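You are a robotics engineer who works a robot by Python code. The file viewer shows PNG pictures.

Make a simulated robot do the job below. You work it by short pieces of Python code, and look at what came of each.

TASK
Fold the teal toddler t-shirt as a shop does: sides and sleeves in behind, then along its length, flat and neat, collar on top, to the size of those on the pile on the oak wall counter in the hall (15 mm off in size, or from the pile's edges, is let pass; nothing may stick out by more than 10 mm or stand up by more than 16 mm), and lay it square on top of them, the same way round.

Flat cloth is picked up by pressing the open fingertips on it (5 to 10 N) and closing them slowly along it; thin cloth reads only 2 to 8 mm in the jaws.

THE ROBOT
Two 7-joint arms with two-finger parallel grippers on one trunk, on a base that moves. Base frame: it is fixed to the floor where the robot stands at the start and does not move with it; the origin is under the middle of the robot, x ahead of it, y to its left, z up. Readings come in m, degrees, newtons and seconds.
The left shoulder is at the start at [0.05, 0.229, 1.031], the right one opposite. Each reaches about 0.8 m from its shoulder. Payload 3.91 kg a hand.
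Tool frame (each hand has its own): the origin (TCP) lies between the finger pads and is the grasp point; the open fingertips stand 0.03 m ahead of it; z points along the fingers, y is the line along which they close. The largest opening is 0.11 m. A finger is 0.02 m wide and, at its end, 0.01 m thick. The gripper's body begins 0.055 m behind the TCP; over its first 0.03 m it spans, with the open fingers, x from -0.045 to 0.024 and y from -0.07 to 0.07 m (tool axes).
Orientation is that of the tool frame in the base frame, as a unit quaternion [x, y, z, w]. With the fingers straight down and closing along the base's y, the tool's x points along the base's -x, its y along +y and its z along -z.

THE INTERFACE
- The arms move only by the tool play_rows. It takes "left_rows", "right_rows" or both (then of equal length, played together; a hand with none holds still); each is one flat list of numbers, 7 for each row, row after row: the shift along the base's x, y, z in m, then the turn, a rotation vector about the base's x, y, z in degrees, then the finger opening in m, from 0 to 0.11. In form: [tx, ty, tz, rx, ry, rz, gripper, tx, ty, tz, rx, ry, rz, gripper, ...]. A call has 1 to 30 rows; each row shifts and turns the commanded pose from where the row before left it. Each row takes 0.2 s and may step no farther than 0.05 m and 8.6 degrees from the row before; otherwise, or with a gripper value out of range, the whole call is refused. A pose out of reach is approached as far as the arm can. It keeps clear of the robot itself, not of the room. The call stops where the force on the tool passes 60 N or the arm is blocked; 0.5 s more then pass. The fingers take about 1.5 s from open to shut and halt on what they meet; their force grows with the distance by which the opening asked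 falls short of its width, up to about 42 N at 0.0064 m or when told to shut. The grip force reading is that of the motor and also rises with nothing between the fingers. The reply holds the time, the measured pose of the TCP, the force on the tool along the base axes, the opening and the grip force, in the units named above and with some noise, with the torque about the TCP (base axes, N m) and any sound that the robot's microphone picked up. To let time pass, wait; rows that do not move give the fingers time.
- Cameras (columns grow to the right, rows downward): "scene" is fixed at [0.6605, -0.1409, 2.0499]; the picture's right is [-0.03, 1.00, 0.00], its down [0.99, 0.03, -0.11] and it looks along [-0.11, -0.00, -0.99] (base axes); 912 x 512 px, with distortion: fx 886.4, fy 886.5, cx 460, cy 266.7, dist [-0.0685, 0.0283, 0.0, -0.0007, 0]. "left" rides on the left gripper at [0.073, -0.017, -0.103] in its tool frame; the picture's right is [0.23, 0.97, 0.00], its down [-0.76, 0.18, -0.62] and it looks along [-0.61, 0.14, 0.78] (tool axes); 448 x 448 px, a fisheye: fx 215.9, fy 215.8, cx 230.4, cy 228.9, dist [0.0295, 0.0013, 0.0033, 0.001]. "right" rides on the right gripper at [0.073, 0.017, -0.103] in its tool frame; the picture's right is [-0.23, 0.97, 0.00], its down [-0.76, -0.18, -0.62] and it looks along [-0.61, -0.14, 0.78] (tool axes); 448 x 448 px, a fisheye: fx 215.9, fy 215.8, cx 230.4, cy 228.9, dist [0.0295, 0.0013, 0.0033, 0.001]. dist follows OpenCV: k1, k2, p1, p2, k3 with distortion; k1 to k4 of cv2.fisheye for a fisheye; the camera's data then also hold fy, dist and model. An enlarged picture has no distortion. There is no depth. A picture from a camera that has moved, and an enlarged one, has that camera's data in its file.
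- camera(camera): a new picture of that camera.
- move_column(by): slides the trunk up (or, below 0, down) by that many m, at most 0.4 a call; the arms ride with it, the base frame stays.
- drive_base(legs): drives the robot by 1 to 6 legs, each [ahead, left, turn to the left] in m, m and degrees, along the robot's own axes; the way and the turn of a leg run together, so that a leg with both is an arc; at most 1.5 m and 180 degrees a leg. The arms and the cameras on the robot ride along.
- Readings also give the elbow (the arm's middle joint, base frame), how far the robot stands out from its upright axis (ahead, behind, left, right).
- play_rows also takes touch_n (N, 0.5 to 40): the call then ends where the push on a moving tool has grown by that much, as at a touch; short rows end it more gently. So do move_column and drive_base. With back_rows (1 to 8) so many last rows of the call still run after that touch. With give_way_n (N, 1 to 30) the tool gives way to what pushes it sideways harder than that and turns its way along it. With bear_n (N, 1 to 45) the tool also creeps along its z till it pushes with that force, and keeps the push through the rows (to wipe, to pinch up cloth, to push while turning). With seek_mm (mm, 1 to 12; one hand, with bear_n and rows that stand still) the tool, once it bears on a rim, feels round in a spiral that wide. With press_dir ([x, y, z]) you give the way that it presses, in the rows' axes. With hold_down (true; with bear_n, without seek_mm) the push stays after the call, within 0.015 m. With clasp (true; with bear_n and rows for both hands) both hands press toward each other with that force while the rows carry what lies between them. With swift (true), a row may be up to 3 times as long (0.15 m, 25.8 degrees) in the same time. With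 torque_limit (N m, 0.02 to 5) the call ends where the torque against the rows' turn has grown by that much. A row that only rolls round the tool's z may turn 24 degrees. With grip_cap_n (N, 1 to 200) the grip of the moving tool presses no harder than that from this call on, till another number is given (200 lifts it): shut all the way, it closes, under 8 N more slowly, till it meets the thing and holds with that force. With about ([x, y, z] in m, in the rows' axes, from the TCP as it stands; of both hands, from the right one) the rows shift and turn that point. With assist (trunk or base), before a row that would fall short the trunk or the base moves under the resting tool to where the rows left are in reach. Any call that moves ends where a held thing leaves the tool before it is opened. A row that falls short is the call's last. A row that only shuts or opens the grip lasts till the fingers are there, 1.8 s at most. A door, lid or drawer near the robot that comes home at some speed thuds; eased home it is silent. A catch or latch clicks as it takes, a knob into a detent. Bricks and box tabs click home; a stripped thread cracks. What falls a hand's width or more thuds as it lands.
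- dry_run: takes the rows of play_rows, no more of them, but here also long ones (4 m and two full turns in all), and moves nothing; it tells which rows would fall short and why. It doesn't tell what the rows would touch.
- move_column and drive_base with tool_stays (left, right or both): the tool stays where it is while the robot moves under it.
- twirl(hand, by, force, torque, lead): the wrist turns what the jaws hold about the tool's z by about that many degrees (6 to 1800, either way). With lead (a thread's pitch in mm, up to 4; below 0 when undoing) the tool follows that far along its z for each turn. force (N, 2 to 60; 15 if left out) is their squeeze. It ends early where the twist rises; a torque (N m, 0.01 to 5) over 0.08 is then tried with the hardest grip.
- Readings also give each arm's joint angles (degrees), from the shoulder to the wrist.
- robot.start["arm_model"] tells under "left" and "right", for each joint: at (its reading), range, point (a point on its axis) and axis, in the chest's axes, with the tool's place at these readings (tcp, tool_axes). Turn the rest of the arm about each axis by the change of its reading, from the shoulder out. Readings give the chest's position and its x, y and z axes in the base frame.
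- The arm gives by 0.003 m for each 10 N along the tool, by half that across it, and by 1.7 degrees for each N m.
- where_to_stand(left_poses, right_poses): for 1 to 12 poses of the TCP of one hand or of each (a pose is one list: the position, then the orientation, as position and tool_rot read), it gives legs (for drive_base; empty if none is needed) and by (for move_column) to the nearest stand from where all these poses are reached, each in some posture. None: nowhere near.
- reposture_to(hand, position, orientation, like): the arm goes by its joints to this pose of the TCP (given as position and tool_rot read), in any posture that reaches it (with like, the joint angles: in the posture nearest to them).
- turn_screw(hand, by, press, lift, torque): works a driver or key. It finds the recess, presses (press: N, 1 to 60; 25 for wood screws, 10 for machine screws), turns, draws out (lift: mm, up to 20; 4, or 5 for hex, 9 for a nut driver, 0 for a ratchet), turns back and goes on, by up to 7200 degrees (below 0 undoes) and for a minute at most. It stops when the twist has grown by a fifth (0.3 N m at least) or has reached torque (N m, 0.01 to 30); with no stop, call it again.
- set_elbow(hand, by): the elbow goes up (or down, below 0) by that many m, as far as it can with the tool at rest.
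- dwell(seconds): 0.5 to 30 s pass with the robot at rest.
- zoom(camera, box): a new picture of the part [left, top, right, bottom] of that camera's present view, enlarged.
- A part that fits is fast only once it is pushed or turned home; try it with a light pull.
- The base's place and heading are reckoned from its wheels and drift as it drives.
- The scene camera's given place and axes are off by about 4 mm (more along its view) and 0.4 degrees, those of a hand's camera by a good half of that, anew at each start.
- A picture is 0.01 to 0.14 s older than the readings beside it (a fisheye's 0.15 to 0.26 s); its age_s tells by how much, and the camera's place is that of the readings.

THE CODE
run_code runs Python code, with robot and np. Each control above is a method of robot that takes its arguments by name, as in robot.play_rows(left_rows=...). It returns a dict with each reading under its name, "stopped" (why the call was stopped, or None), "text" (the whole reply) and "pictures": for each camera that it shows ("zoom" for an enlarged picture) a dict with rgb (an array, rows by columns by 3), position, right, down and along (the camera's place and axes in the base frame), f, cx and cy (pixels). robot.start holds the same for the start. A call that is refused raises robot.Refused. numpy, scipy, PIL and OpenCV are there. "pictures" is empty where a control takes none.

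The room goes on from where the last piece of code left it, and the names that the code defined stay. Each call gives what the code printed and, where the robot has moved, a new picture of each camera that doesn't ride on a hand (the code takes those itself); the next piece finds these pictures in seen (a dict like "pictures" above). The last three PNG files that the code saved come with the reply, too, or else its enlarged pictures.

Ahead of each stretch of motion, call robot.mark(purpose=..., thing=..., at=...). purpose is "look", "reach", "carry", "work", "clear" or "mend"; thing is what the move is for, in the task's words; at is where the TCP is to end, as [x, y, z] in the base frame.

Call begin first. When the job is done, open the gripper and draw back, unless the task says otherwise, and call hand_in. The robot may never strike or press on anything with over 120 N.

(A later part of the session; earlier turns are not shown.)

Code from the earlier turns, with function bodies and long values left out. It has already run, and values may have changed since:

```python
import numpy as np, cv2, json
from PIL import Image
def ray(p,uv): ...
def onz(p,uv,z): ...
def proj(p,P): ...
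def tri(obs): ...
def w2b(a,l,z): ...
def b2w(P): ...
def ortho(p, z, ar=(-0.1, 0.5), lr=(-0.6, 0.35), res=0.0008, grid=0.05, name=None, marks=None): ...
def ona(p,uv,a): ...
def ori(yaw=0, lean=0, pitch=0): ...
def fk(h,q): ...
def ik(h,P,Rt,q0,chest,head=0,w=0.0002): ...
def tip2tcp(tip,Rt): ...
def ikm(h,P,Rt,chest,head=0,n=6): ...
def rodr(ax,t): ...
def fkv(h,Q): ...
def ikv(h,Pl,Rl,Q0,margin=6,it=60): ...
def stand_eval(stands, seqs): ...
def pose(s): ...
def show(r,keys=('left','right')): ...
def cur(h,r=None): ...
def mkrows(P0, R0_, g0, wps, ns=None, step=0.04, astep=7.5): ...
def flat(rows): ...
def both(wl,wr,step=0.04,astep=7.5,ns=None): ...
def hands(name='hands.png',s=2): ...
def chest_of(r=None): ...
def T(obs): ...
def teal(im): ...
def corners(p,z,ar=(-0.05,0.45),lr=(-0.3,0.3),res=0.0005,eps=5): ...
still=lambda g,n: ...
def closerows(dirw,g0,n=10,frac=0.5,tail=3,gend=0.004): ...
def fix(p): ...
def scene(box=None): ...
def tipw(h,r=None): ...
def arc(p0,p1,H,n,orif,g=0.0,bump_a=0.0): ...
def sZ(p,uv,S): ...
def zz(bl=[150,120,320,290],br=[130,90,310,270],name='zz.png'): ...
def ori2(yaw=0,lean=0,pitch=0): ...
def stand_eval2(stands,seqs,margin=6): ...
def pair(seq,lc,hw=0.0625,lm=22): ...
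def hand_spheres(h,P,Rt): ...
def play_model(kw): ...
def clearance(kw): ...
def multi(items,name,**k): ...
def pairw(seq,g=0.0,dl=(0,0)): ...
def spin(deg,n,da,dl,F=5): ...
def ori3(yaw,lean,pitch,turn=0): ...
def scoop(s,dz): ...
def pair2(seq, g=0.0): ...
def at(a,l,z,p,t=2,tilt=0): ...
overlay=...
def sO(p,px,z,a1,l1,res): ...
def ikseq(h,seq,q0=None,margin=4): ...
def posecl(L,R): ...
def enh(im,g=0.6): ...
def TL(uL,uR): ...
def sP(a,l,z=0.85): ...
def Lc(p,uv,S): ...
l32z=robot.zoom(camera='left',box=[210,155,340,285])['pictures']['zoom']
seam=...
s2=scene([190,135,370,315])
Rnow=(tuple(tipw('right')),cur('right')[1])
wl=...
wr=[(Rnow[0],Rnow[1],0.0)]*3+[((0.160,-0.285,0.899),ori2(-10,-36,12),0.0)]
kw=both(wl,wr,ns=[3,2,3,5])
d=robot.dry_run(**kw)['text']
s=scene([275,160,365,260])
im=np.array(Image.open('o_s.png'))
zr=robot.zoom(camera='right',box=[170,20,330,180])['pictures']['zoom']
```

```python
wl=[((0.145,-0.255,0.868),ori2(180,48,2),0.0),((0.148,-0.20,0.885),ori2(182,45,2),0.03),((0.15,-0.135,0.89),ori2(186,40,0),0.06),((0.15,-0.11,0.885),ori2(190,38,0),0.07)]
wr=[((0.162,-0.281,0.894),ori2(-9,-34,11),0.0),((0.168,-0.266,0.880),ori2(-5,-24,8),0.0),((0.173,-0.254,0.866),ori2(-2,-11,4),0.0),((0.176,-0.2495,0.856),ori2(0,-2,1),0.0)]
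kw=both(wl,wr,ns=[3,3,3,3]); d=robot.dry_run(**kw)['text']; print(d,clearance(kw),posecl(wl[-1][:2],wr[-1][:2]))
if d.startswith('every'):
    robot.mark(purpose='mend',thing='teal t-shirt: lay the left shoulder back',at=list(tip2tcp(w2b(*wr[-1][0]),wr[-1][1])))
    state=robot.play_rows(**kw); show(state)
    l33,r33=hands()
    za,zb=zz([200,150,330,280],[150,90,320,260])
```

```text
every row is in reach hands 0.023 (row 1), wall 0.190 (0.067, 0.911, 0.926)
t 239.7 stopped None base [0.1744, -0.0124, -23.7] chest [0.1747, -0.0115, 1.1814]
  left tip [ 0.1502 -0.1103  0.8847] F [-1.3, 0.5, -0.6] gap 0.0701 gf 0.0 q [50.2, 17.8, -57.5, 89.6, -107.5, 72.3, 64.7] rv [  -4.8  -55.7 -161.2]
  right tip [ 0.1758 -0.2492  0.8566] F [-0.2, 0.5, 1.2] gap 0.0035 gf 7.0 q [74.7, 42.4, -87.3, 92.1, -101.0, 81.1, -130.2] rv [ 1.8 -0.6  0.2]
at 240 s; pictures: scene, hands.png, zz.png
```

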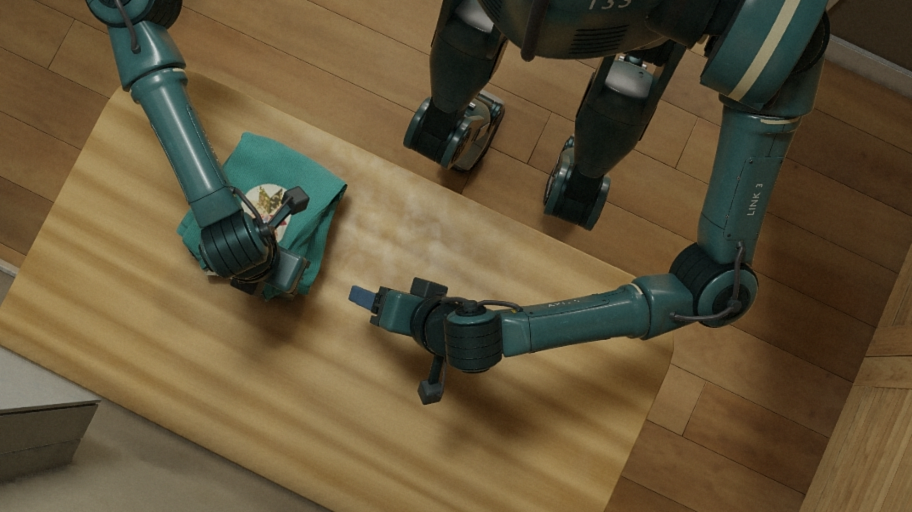

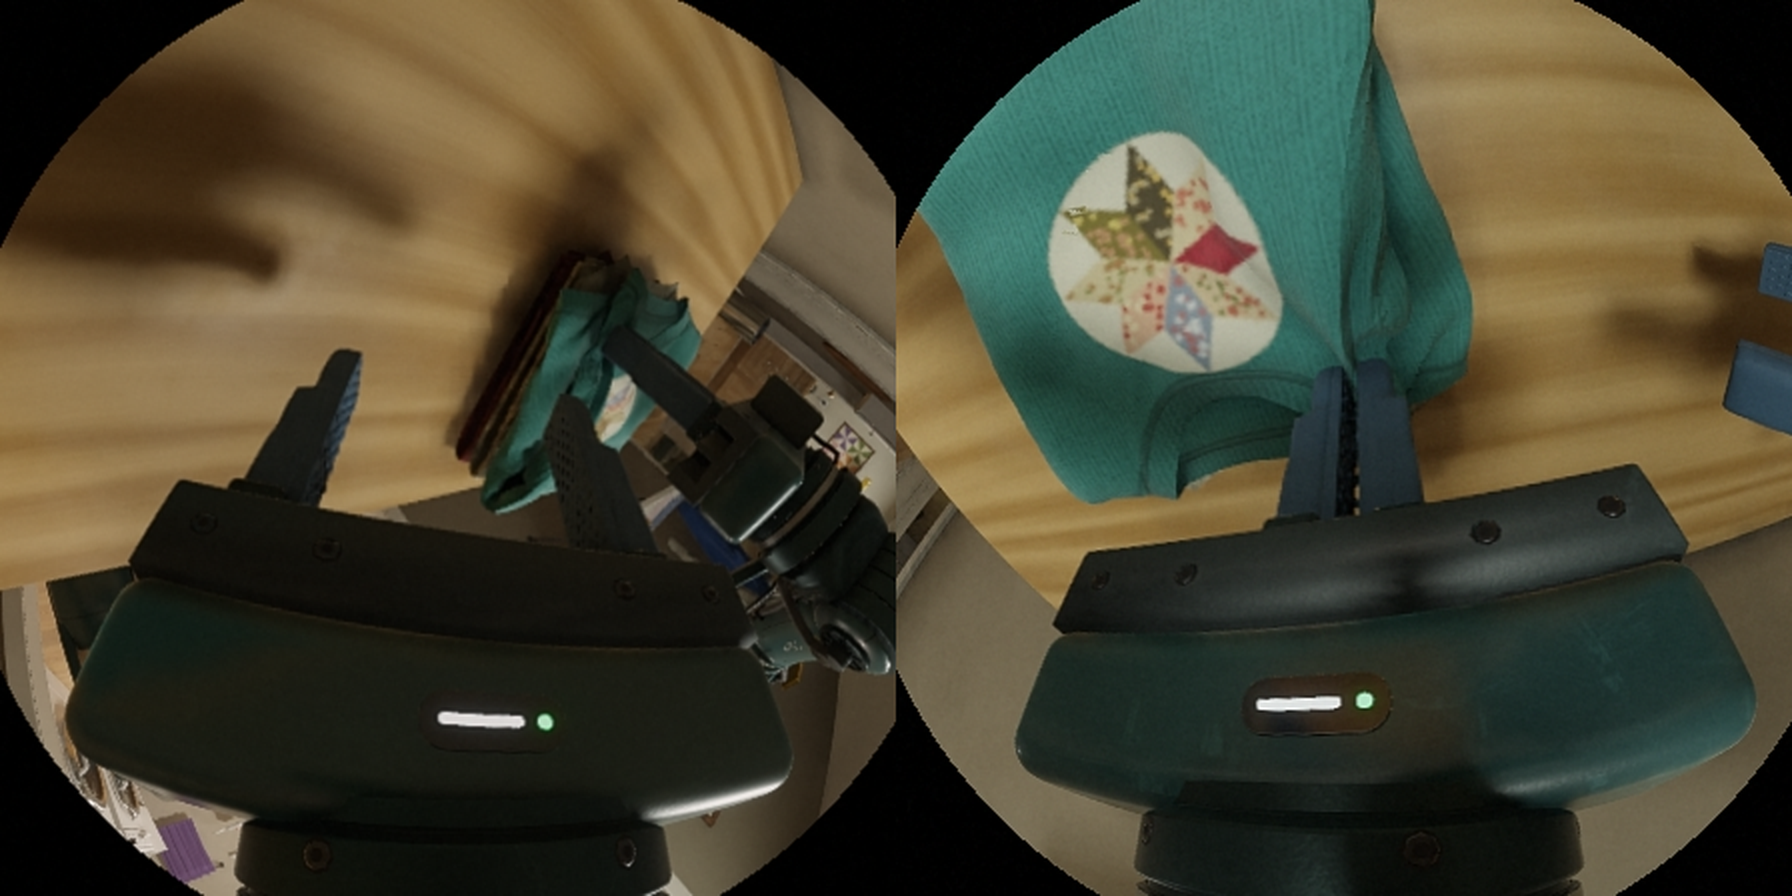

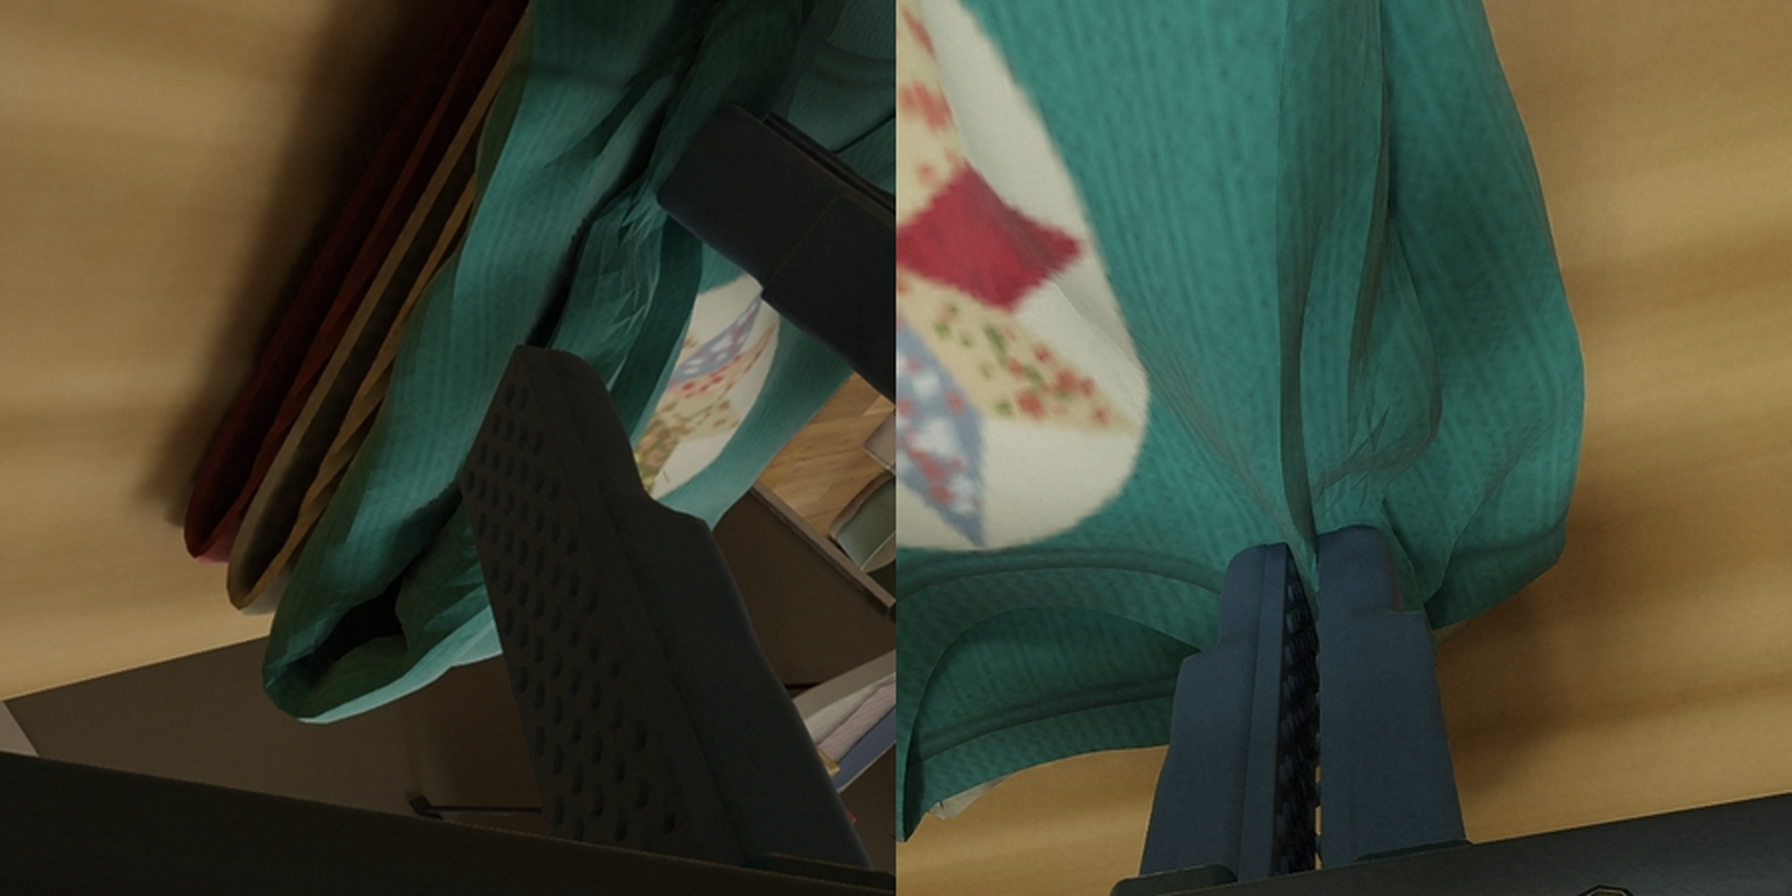

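```python
s=scene([190,135,370,315]); overlay(s,0.85,'ov.png')
zl=robot.zoom(camera='left',box=[255,115,345,205])['pictures']['zoom']; Image.fromarray(enh(zl['rgb'],0.6)).resize((896,896),Image.LANCZOS).save('zl.png')
print(b2w(zl['position']))
```

```text
[ 0.2198 -0.0043  0.9717]
at 240 s; pictures: ov.png, zl.png
```

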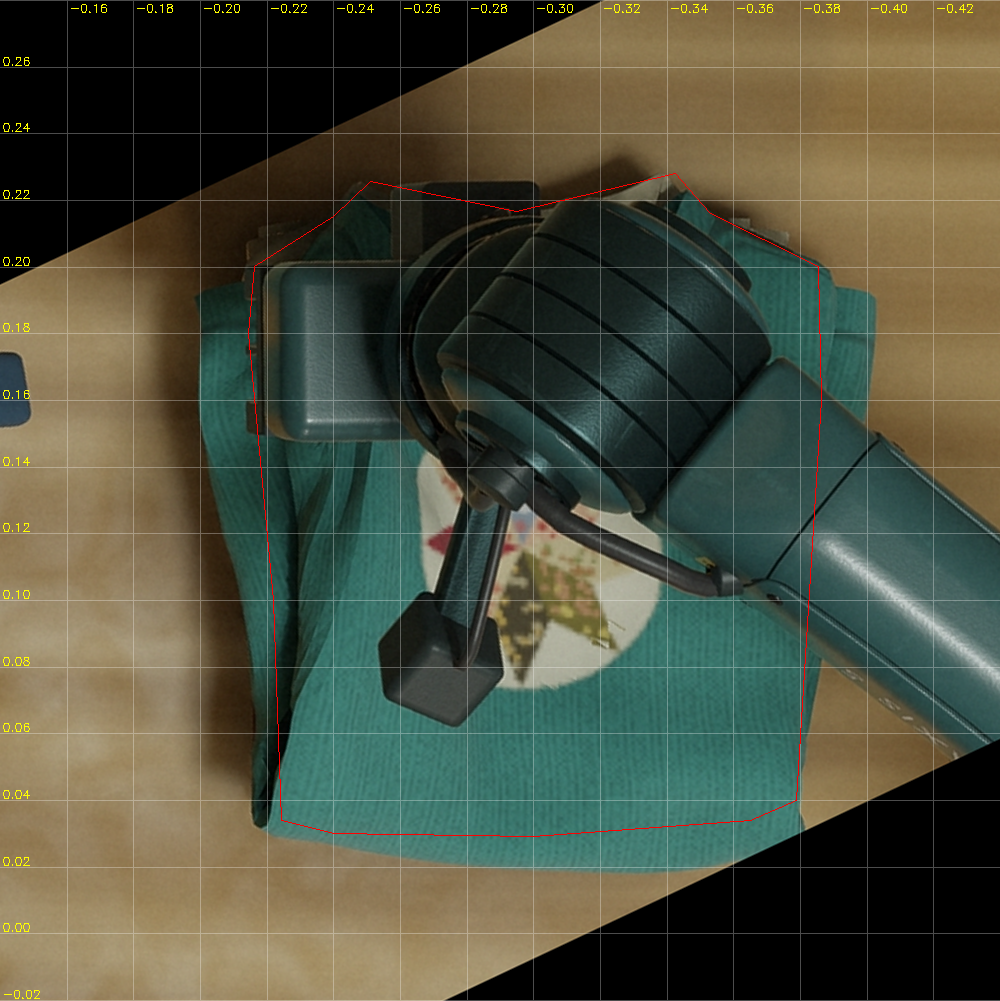

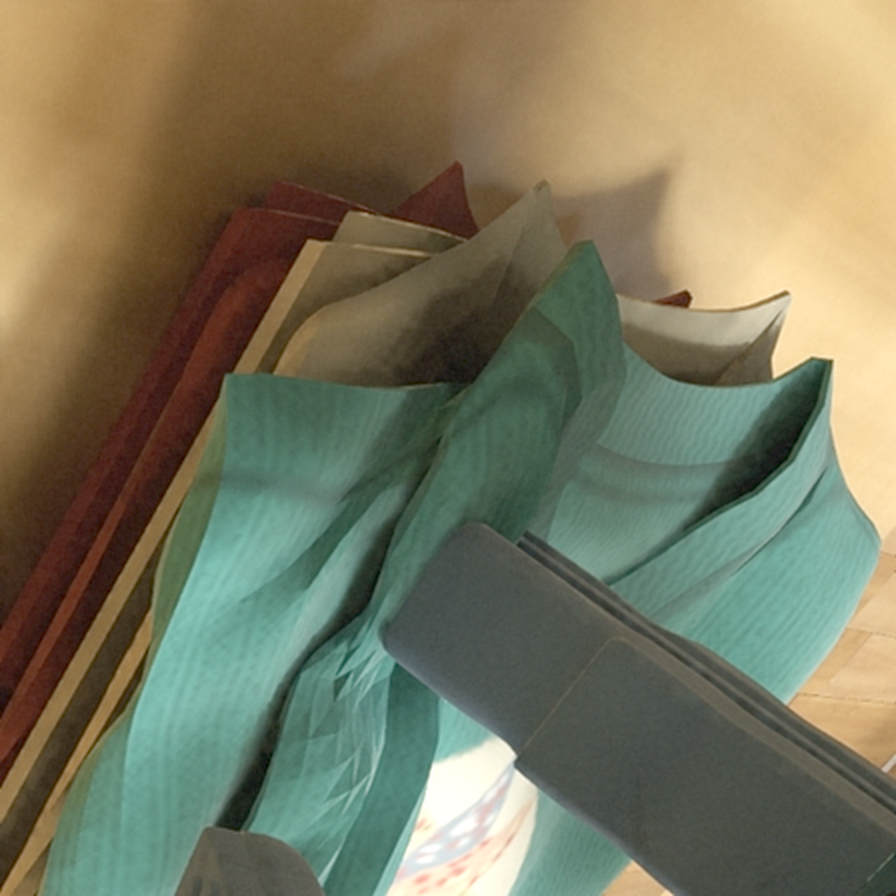

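```python
wr=[((0.171,-0.264,0.884),ori2(-5,-26,7),0.0)]
wl=[((0.172,-0.165,0.868),ori2(183,42,1),0.0)]
kw=both(wl,wr,ns=[5]); d=robot.dry_run(**kw)['text']; print(d,clearance(kw),posecl(wl[-1][:2],wr[-1][:2]))
print(posecl(((0.172,-0.245,0.856),ori2(180,48,2)),wr[-1][:2]),posecl(((0.172,-0.24,0.878),ori2(180,48,2)),wr[-1][:2]))
robot.mark(purpose='mend',thing='teal t-shirt: raise the left shoulder a little to roll the hem flap in',at=list(tip2tcp(w2b(*wr[-1][0]),wr[-1][1])))
wl=[((0.172,-0.150,0.875),ori2(186,42,0),0.07)]
kw=both(wl,wr,ns=[5]); state=robot.play_rows(**kw); show(state)
l34z=robot.zoom(camera='left',box=[215,105,345,235])['pictures']['zoom']; Image.fromarray(enh(l34z['rgb'],0.6)).resize((896,896),Image.LANCZOS).save('zl.png')
s=scene([190,135,370,315]); overlay(s,0.85,'ov.png');
```

```text
every row is in reach hands 0.066 (row 1), wall 0.169 (0.08, 0.886, 0.929)
(0.02, 0.862, 0.929) (0.017, 0.884, 0.929)
t 241.4 stopped None base [0.1744, -0.0124, -23.7] chest [0.1748, -0.0113, 1.1814]
  left tip [ 0.1718 -0.1492  0.8757] F [-1.3, 0.6, -0.5] gap 0.0701 gf 0.1 q [50.9, 11.3, -57.8, 79.2, -106.3, 67.6, 55.8] rv [  -3.6  -62.5 -162.5]
  right tip [ 0.1716 -0.264   0.8834] F [0.3, 0.9, 0.0] gap 0.0035 gf 6.4 q [66.4, 58.3, -77.1, 97.5, -85.3, 63.2, -143.2] rv [26.3 -6.1 -3.3]
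at 241 s; pictures: scene, zl.png, ov.png
```

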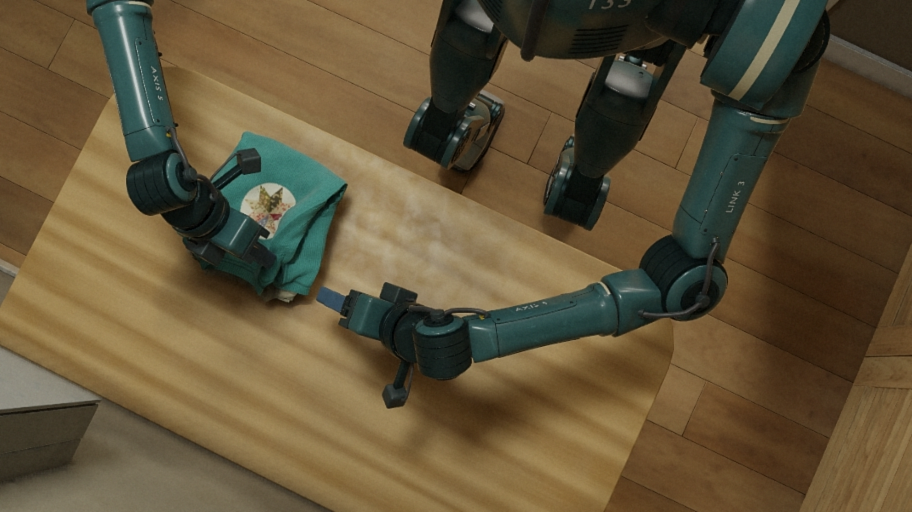

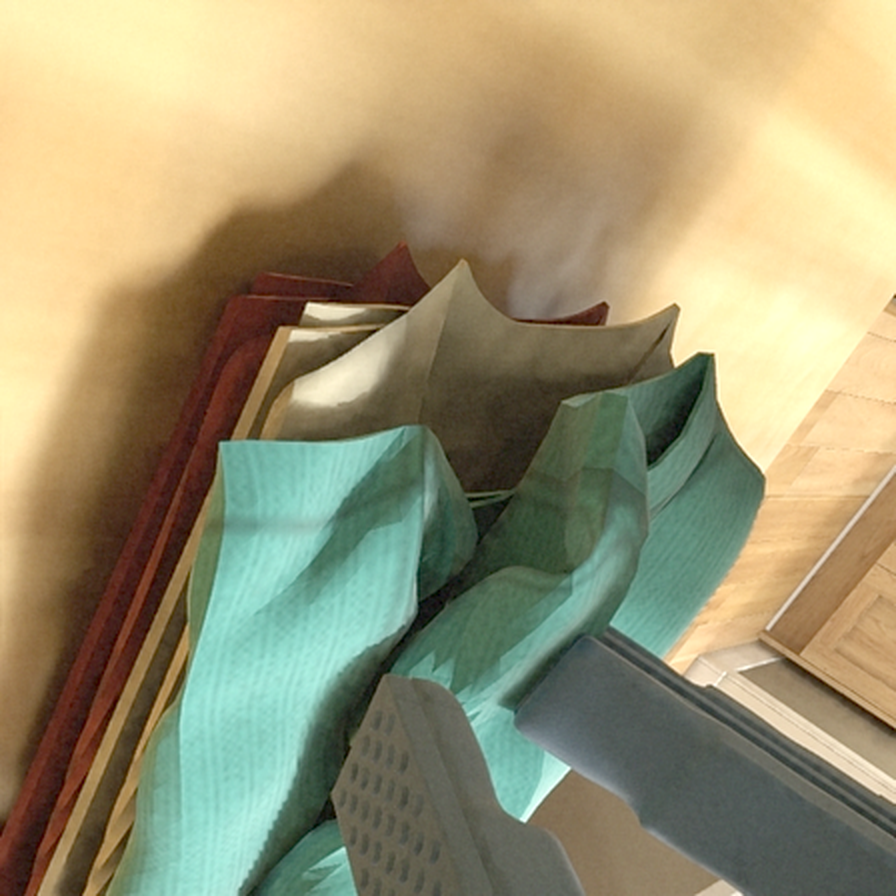

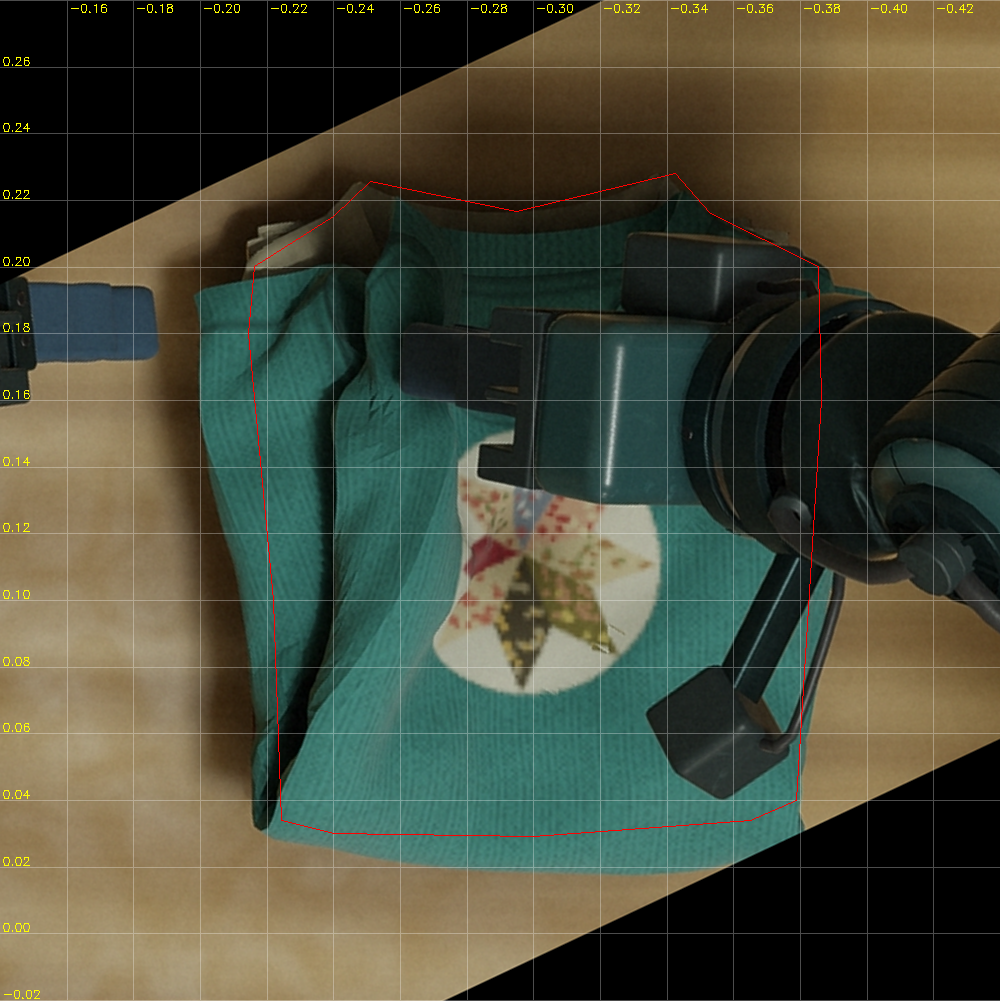

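```python
Rpk=ori2(-16,-45,15)
wl=[((0.180,-0.195,0.872),ori2(180,39,3),0.0),((0.183,-0.228,0.8565),ori2(178,38,4),0.0),((0.184,-0.268,0.855),ori2(175,38,6),0.0)]
wr=[((0.160,-0.288,0.900),ori2(-10,-36,12),0.0),((0.151,-0.310,0.915),Rpk,0.0),((0.150,-0.313,0.916),Rpk,0.0)]
kw=both(wl,wr,ns=[4,4,6]); d=robot.dry_run(**kw)['text']; print(d,clearance(kw))
if d.startswith('every'):
    robot.mark(purpose='mend',thing='teal t-shirt: stroke the left hem flap back in',at=list(tip2tcp(w2b(*wl[-1][0]),wl[-1][1])))
    state=robot.play_rows(**kw); show(state)
    za=robot.zoom(camera='left',box=[150,145,310,305])['pictures']['zoom']; Image.fromarray(enh(za['rgb'],0.7)).resize((896,896),Image.LANCZOS).save('zl.png')
    s=scene([190,135,370,315]); overlay(s,0.848,'ov.png');
```

```text
every row is in reach hands 0.051 (row 14), wall 0.162
t 244.6 stopped None base [0.1744, -0.0124, -23.7] chest [0.1747, -0.0116, 1.1814]
  left tip [ 0.1848 -0.2681  0.8536] F [-1.1, 0.8, -0.7] gap 0.0 gf 22.1 q [57.3, -9.5, -66.3, 56.3, -115.0, 59.0, 46.0] rv [-10.8  55.6 163.8]
  right tip [ 0.1482 -0.3129  0.9158] F [0.3, 1.0, 0.2] gap 0.0032 gf 6.3 q [55.2, 72.3, -68.2, 96.5, -57.2, 55.9, -164.8] rv [46.3 -7.7 -9.1]
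at 245 s; pictures: scene, zl.png, ov.png
```

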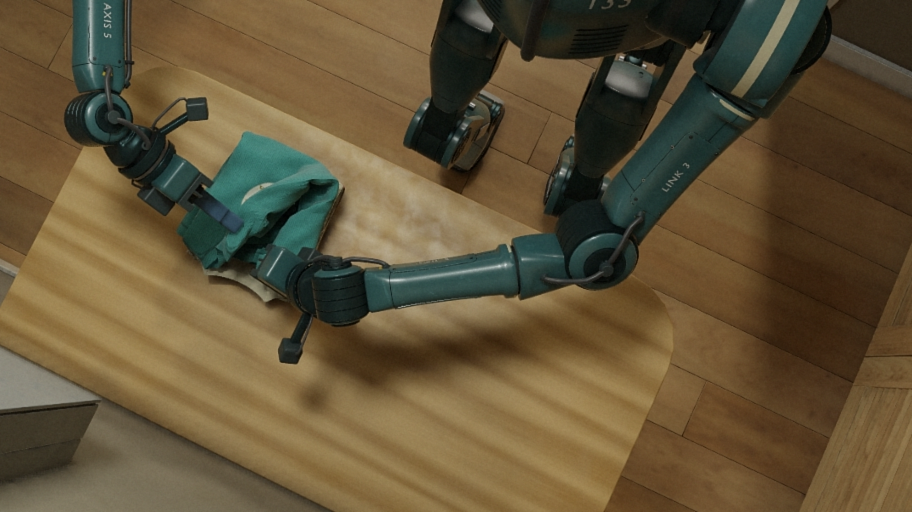

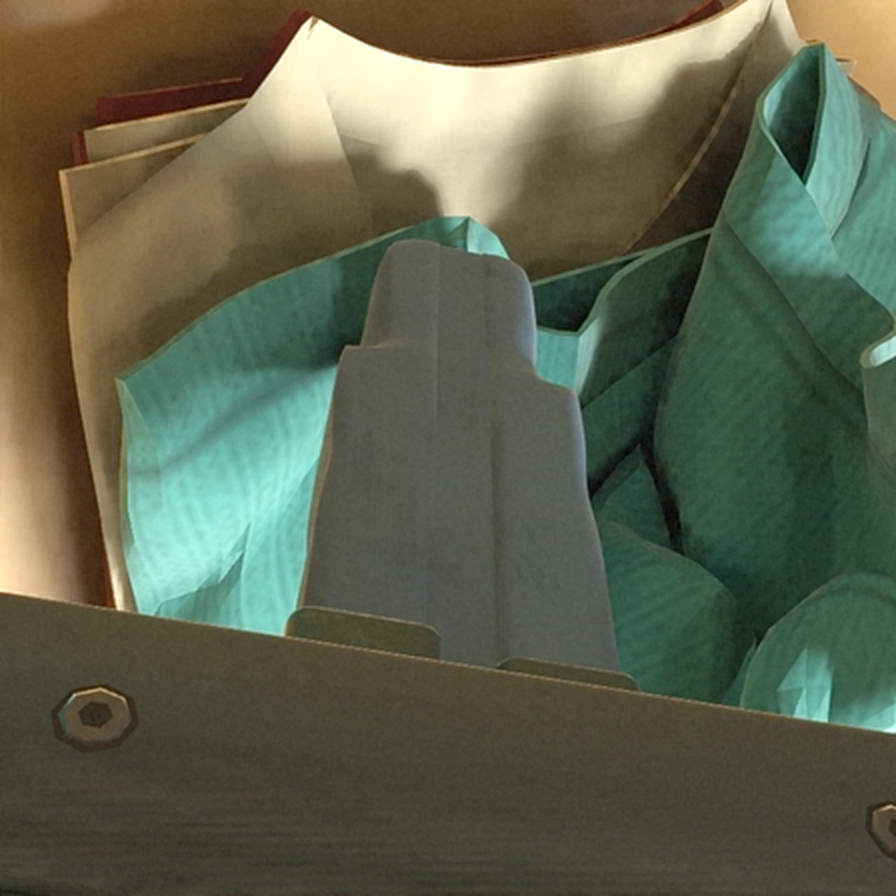

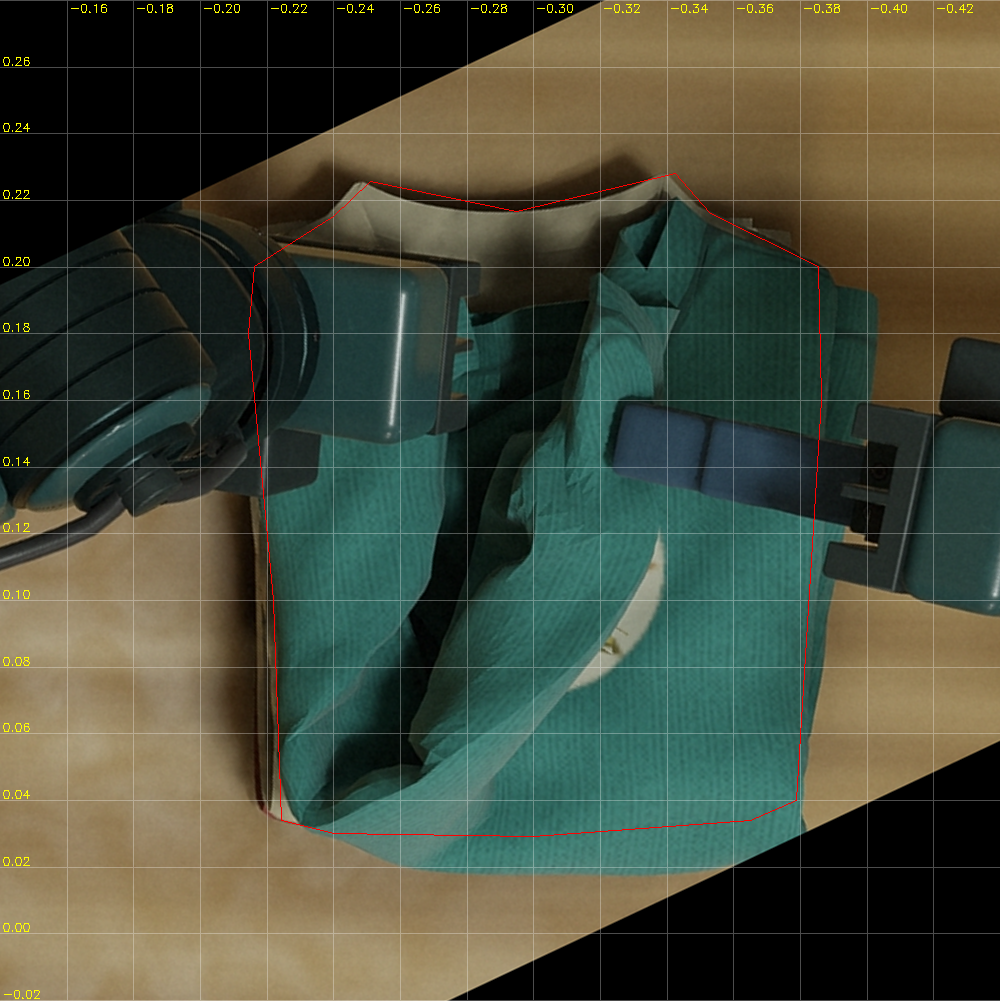

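```python
wl=[((0.184,-0.281,0.857),ori2(175,38,6),0.0),((0.186,-0.284,0.872),ori2(175,38,6),0.0),((0.192,-0.276,0.886),ori2(175,38,5),0.0),((0.205,-0.225,0.905),ori2(178,34,3),0.05)]
Rnow=(tuple(tipw('right')),cur('right')[1])
kw=both(wl,None,ns=[3,2,2,3]); d=robot.dry_run(**kw)['text']; print(d,[posecl(w[:2],Rnow)[0] for w in wl])
if d.startswith('every'):
    state=robot.play_rows(**kw); show(state)
    l35z=robot.zoom(camera='left',box=[170,135,320,285])['pictures']['zoom']; Image.fromarray(enh(l35z['rgb'],0.7)).resize((896,896),Image.LANCZOS).save('zl.png')
    s=scene([245,170,360,300]); ortho(s,0.85,(0.04,0.22),(-0.33,-0.19),0.00018,0.01,'o_s.png')
    im=np.array(Image.open('o_s.png')); Image.fromarray(enh(im,0.7)).save('o_s.png')
```

```text
every row is in reach [0.04, 0.045, 0.05, 0.096]
t 247.2 stopped None base [0.1744, -0.0124, -23.7] chest [0.1747, -0.0116, 1.1817]
  left tip [ 0.2051 -0.2251  0.9058] F [-1.4, 0.5, -0.4] gap 0.0493 gf 0.1 q [62.6, -5.6, -61.5, 59.8, -112.0, 70.4, 50.2] rv [ -5.5  51.8 169.2]
  right tip [ 0.1483 -0.3129  0.9157] F [0.3, 1.1, 0.2] gap 0.0032 gf 5.6 q [55.1, 72.3, -68.2, 96.5, -57.2, 55.8, -164.8] rv [46.3 -7.7 -9.3]
at 247 s; pictures: scene, zl.png, o_s.png
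```

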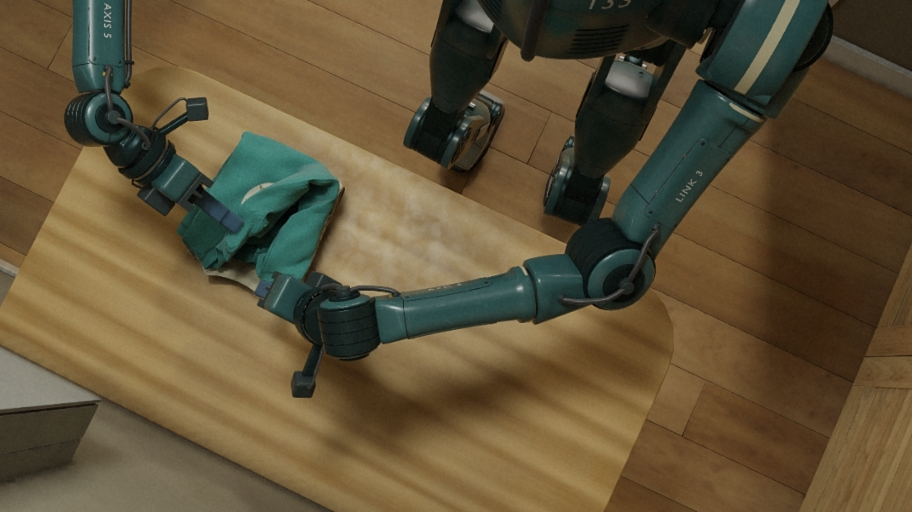

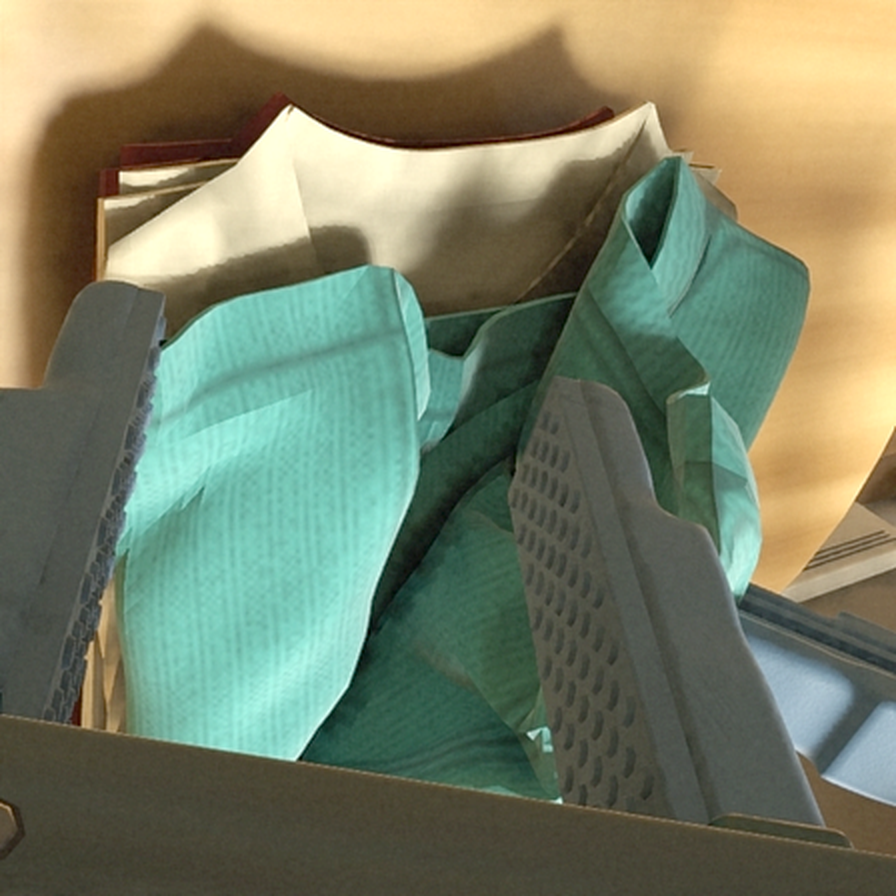

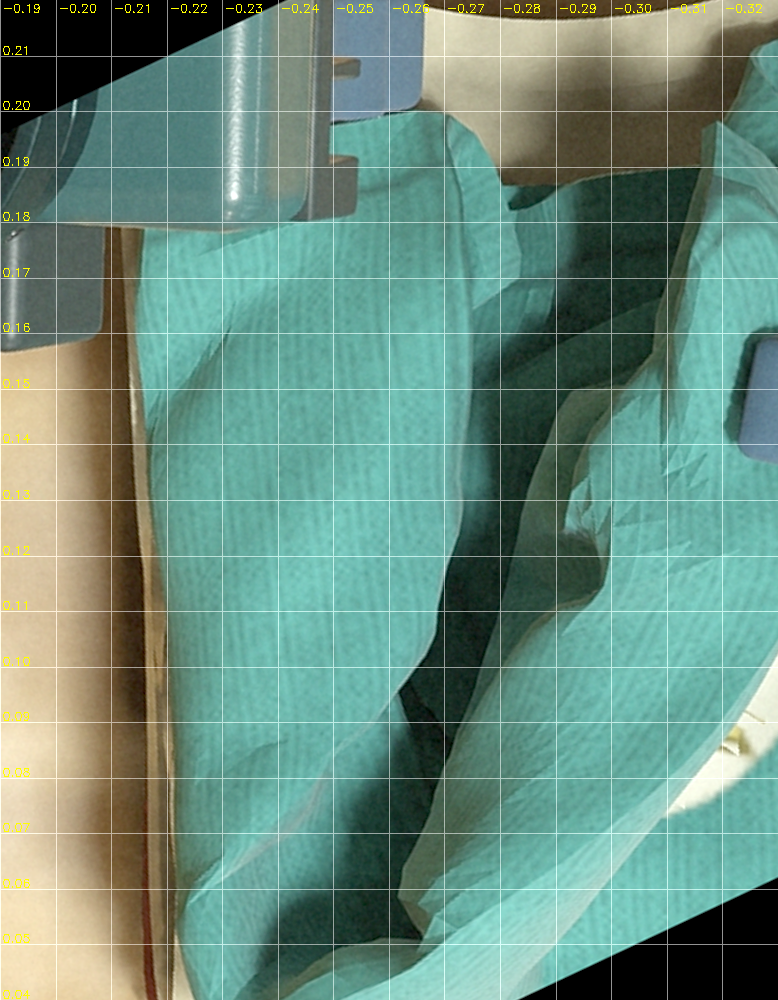

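```python
wl=[((0.176,-0.238,0.878),ori2(177,37,4),0.0),((0.168,-0.246,0.8555),ori2(176,38,5),0.0),((0.167,-0.286,0.855),ori2(175,40,6),0.0),((0.168,-0.289,0.870),ori2(175,40,6),0.0),((0.176,-0.280,0.888),ori2(175,40,5),0.0),((0.205,-0.215,0.908),ori2(180,36,3),0.05)]
kw=both(wl,None,ns=[3,3,6,2,2,3]); d=robot.dry_run(**kw)['text']; print(d,[posecl(w[:2],Rnow)[0] for w in wl])
if d.startswith('every'):
    robot.mark(purpose='mend',thing='teal t-shirt: stroke the left hem flap back in',at=list(tip2tcp(w2b(*wl[2][0]),wl[2][1])))
    state=robot.play_rows(**kw); show(state)
    l36z=robot.zoom(camera='left',box=[170,135,320,285])['pictures']['zoom']; Image.fromarray(enh(l36z['rgb'],0.7)).resize((896,896),Image.LANCZOS).save('zl.png')
    s=scene([245,170,360,300]); ortho(s,0.85,(0.04,0.22),(-0.33,-0.19),0.00018,0.01,'o_s.png')
    im=np.array(Image.open('o_s.png')); Image.fromarray(enh(im,0.7)).save('o_s.png')
```

```text
every row is in reach [0.079, 0.07, 0.035, 0.037, 0.04, 0.106]
t 251.4 stopped None base [0.1744, -0.0124, -23.7] chest [0.1746, -0.0116, 1.1817]
  left tip [ 0.2041 -0.2154  0.9076] F [-1.2, 0.3, -0.5] gap 0.0499 gf 0.0 q [61.6, -2.9, -61.1, 63.0, -110.6, 69.7, 52.2] rv [ -4.5  55.2 170.4]
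  right tip [ 0.1482 -0.313   0.9157] F [0.1, 1.1, 0.3] gap 0.0032 gf 5.8 q [55.1, 72.3, -68.2, 96.5, -57.2, 55.8, -164.8] rv [46.3 -7.7 -9.3]
at 251 s; pictures: scene, zl.png, o_s.png
```

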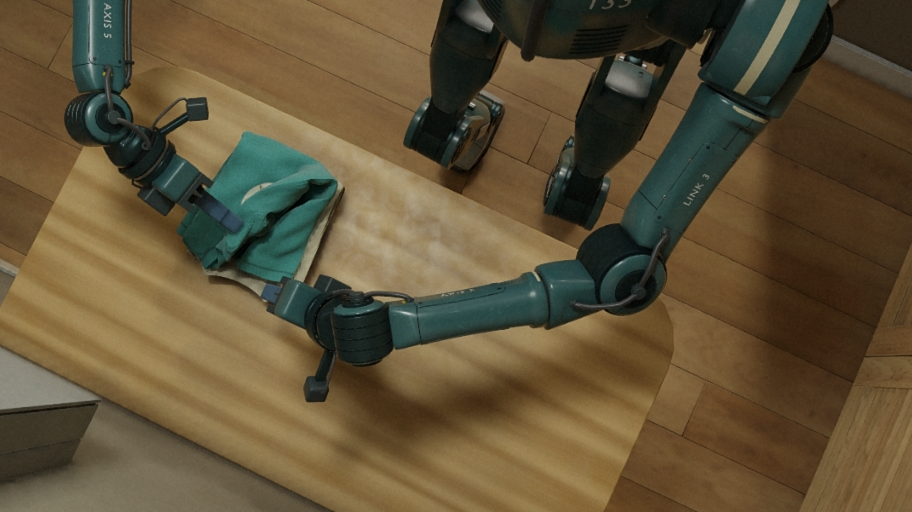

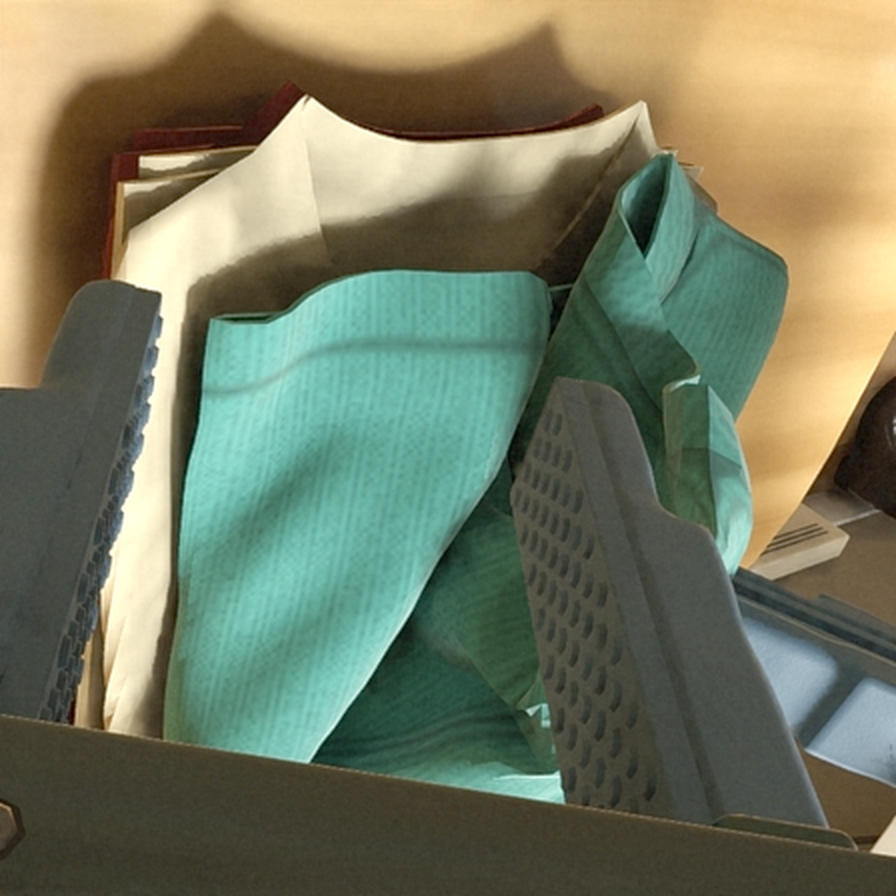

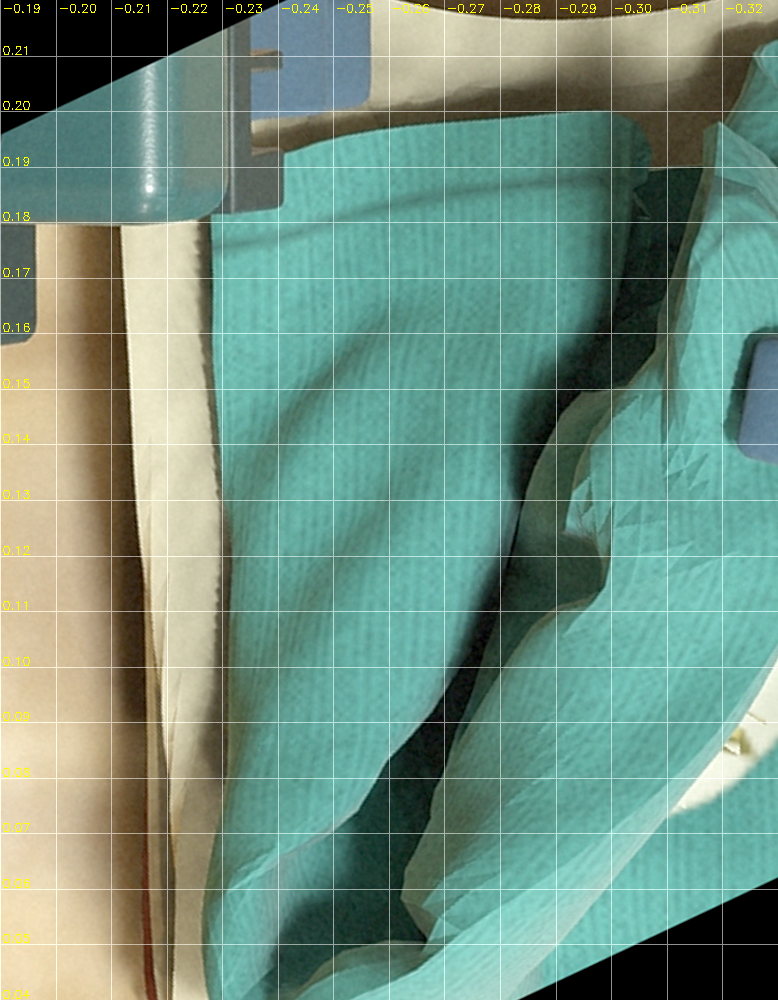

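```python
wl=[((0.195,-0.18,0.905),ori2(183,38,2),0.07),((0.175,-0.14,0.895),ori2(186,38,1),0.07),((0.16,-0.12,0.89),ori2(189,38,0),0.07),((0.155,-0.11,0.885),ori2(190,38,0),0.07)]
wr=[((0.159,-0.284,0.906),ori2(-10,-36,12),0.0),((0.168,-0.262,0.886),ori2(-5,-23,8),0.0),((0.173,-0.252,0.870),ori2(-2,-11,4),0.0),((0.176,-0.250,0.860),ori2(0,-3,1),0.0)]
kw=both(wl,wr,ns=[3,3,3,3]); d=robot.dry_run(**kw)['text']; print(d,clearance(kw))
if d.startswith('every'):
    robot.mark(purpose='mend',thing='teal t-shirt: lay the left shoulder back',at=list(tip2tcp(w2b(*wr[-1][0]),wr[-1][1])))
    state=robot.play_rows(**kw); show(state)
    zl=robot.zoom(camera='left',box=[220,115,360,255])['pictures']['zoom']; Image.fromarray(enh(zl['rgb'],0.6)).resize((896,896),Image.LANCZOS).save('zl.png')
    s=scene([190,135,370,315]); overlay(s,0.85,'ov.png');
```

```text
every row is in reach hands 0.068 (row 12), wall 0.142
t 254.2 stopped None base [0.1744, -0.0124, -23.7] chest [0.1748, -0.0114, 1.1805]
  left tip [ 0.1549 -0.1099  0.8851] F [-1.0, 0.3, -0.5] gap 0.0701 gf 0.1 q [49.7, 17.0, -56.0, 88.5, -108.0, 73.3, 63.6] rv [  -5.   -56.  -161.2]
  right tip [ 0.1767 -0.25    0.8607] F [-0.2, 0.9, 0.1] gap 0.0032 gf 5.0 q [74.7, 43.4, -86.6, 92.7, -100.3, 80.6, -130.7] rv [ 2.9 -1.   0.2]
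at 255 s; pictures: scene, zl.png, ov.png
```

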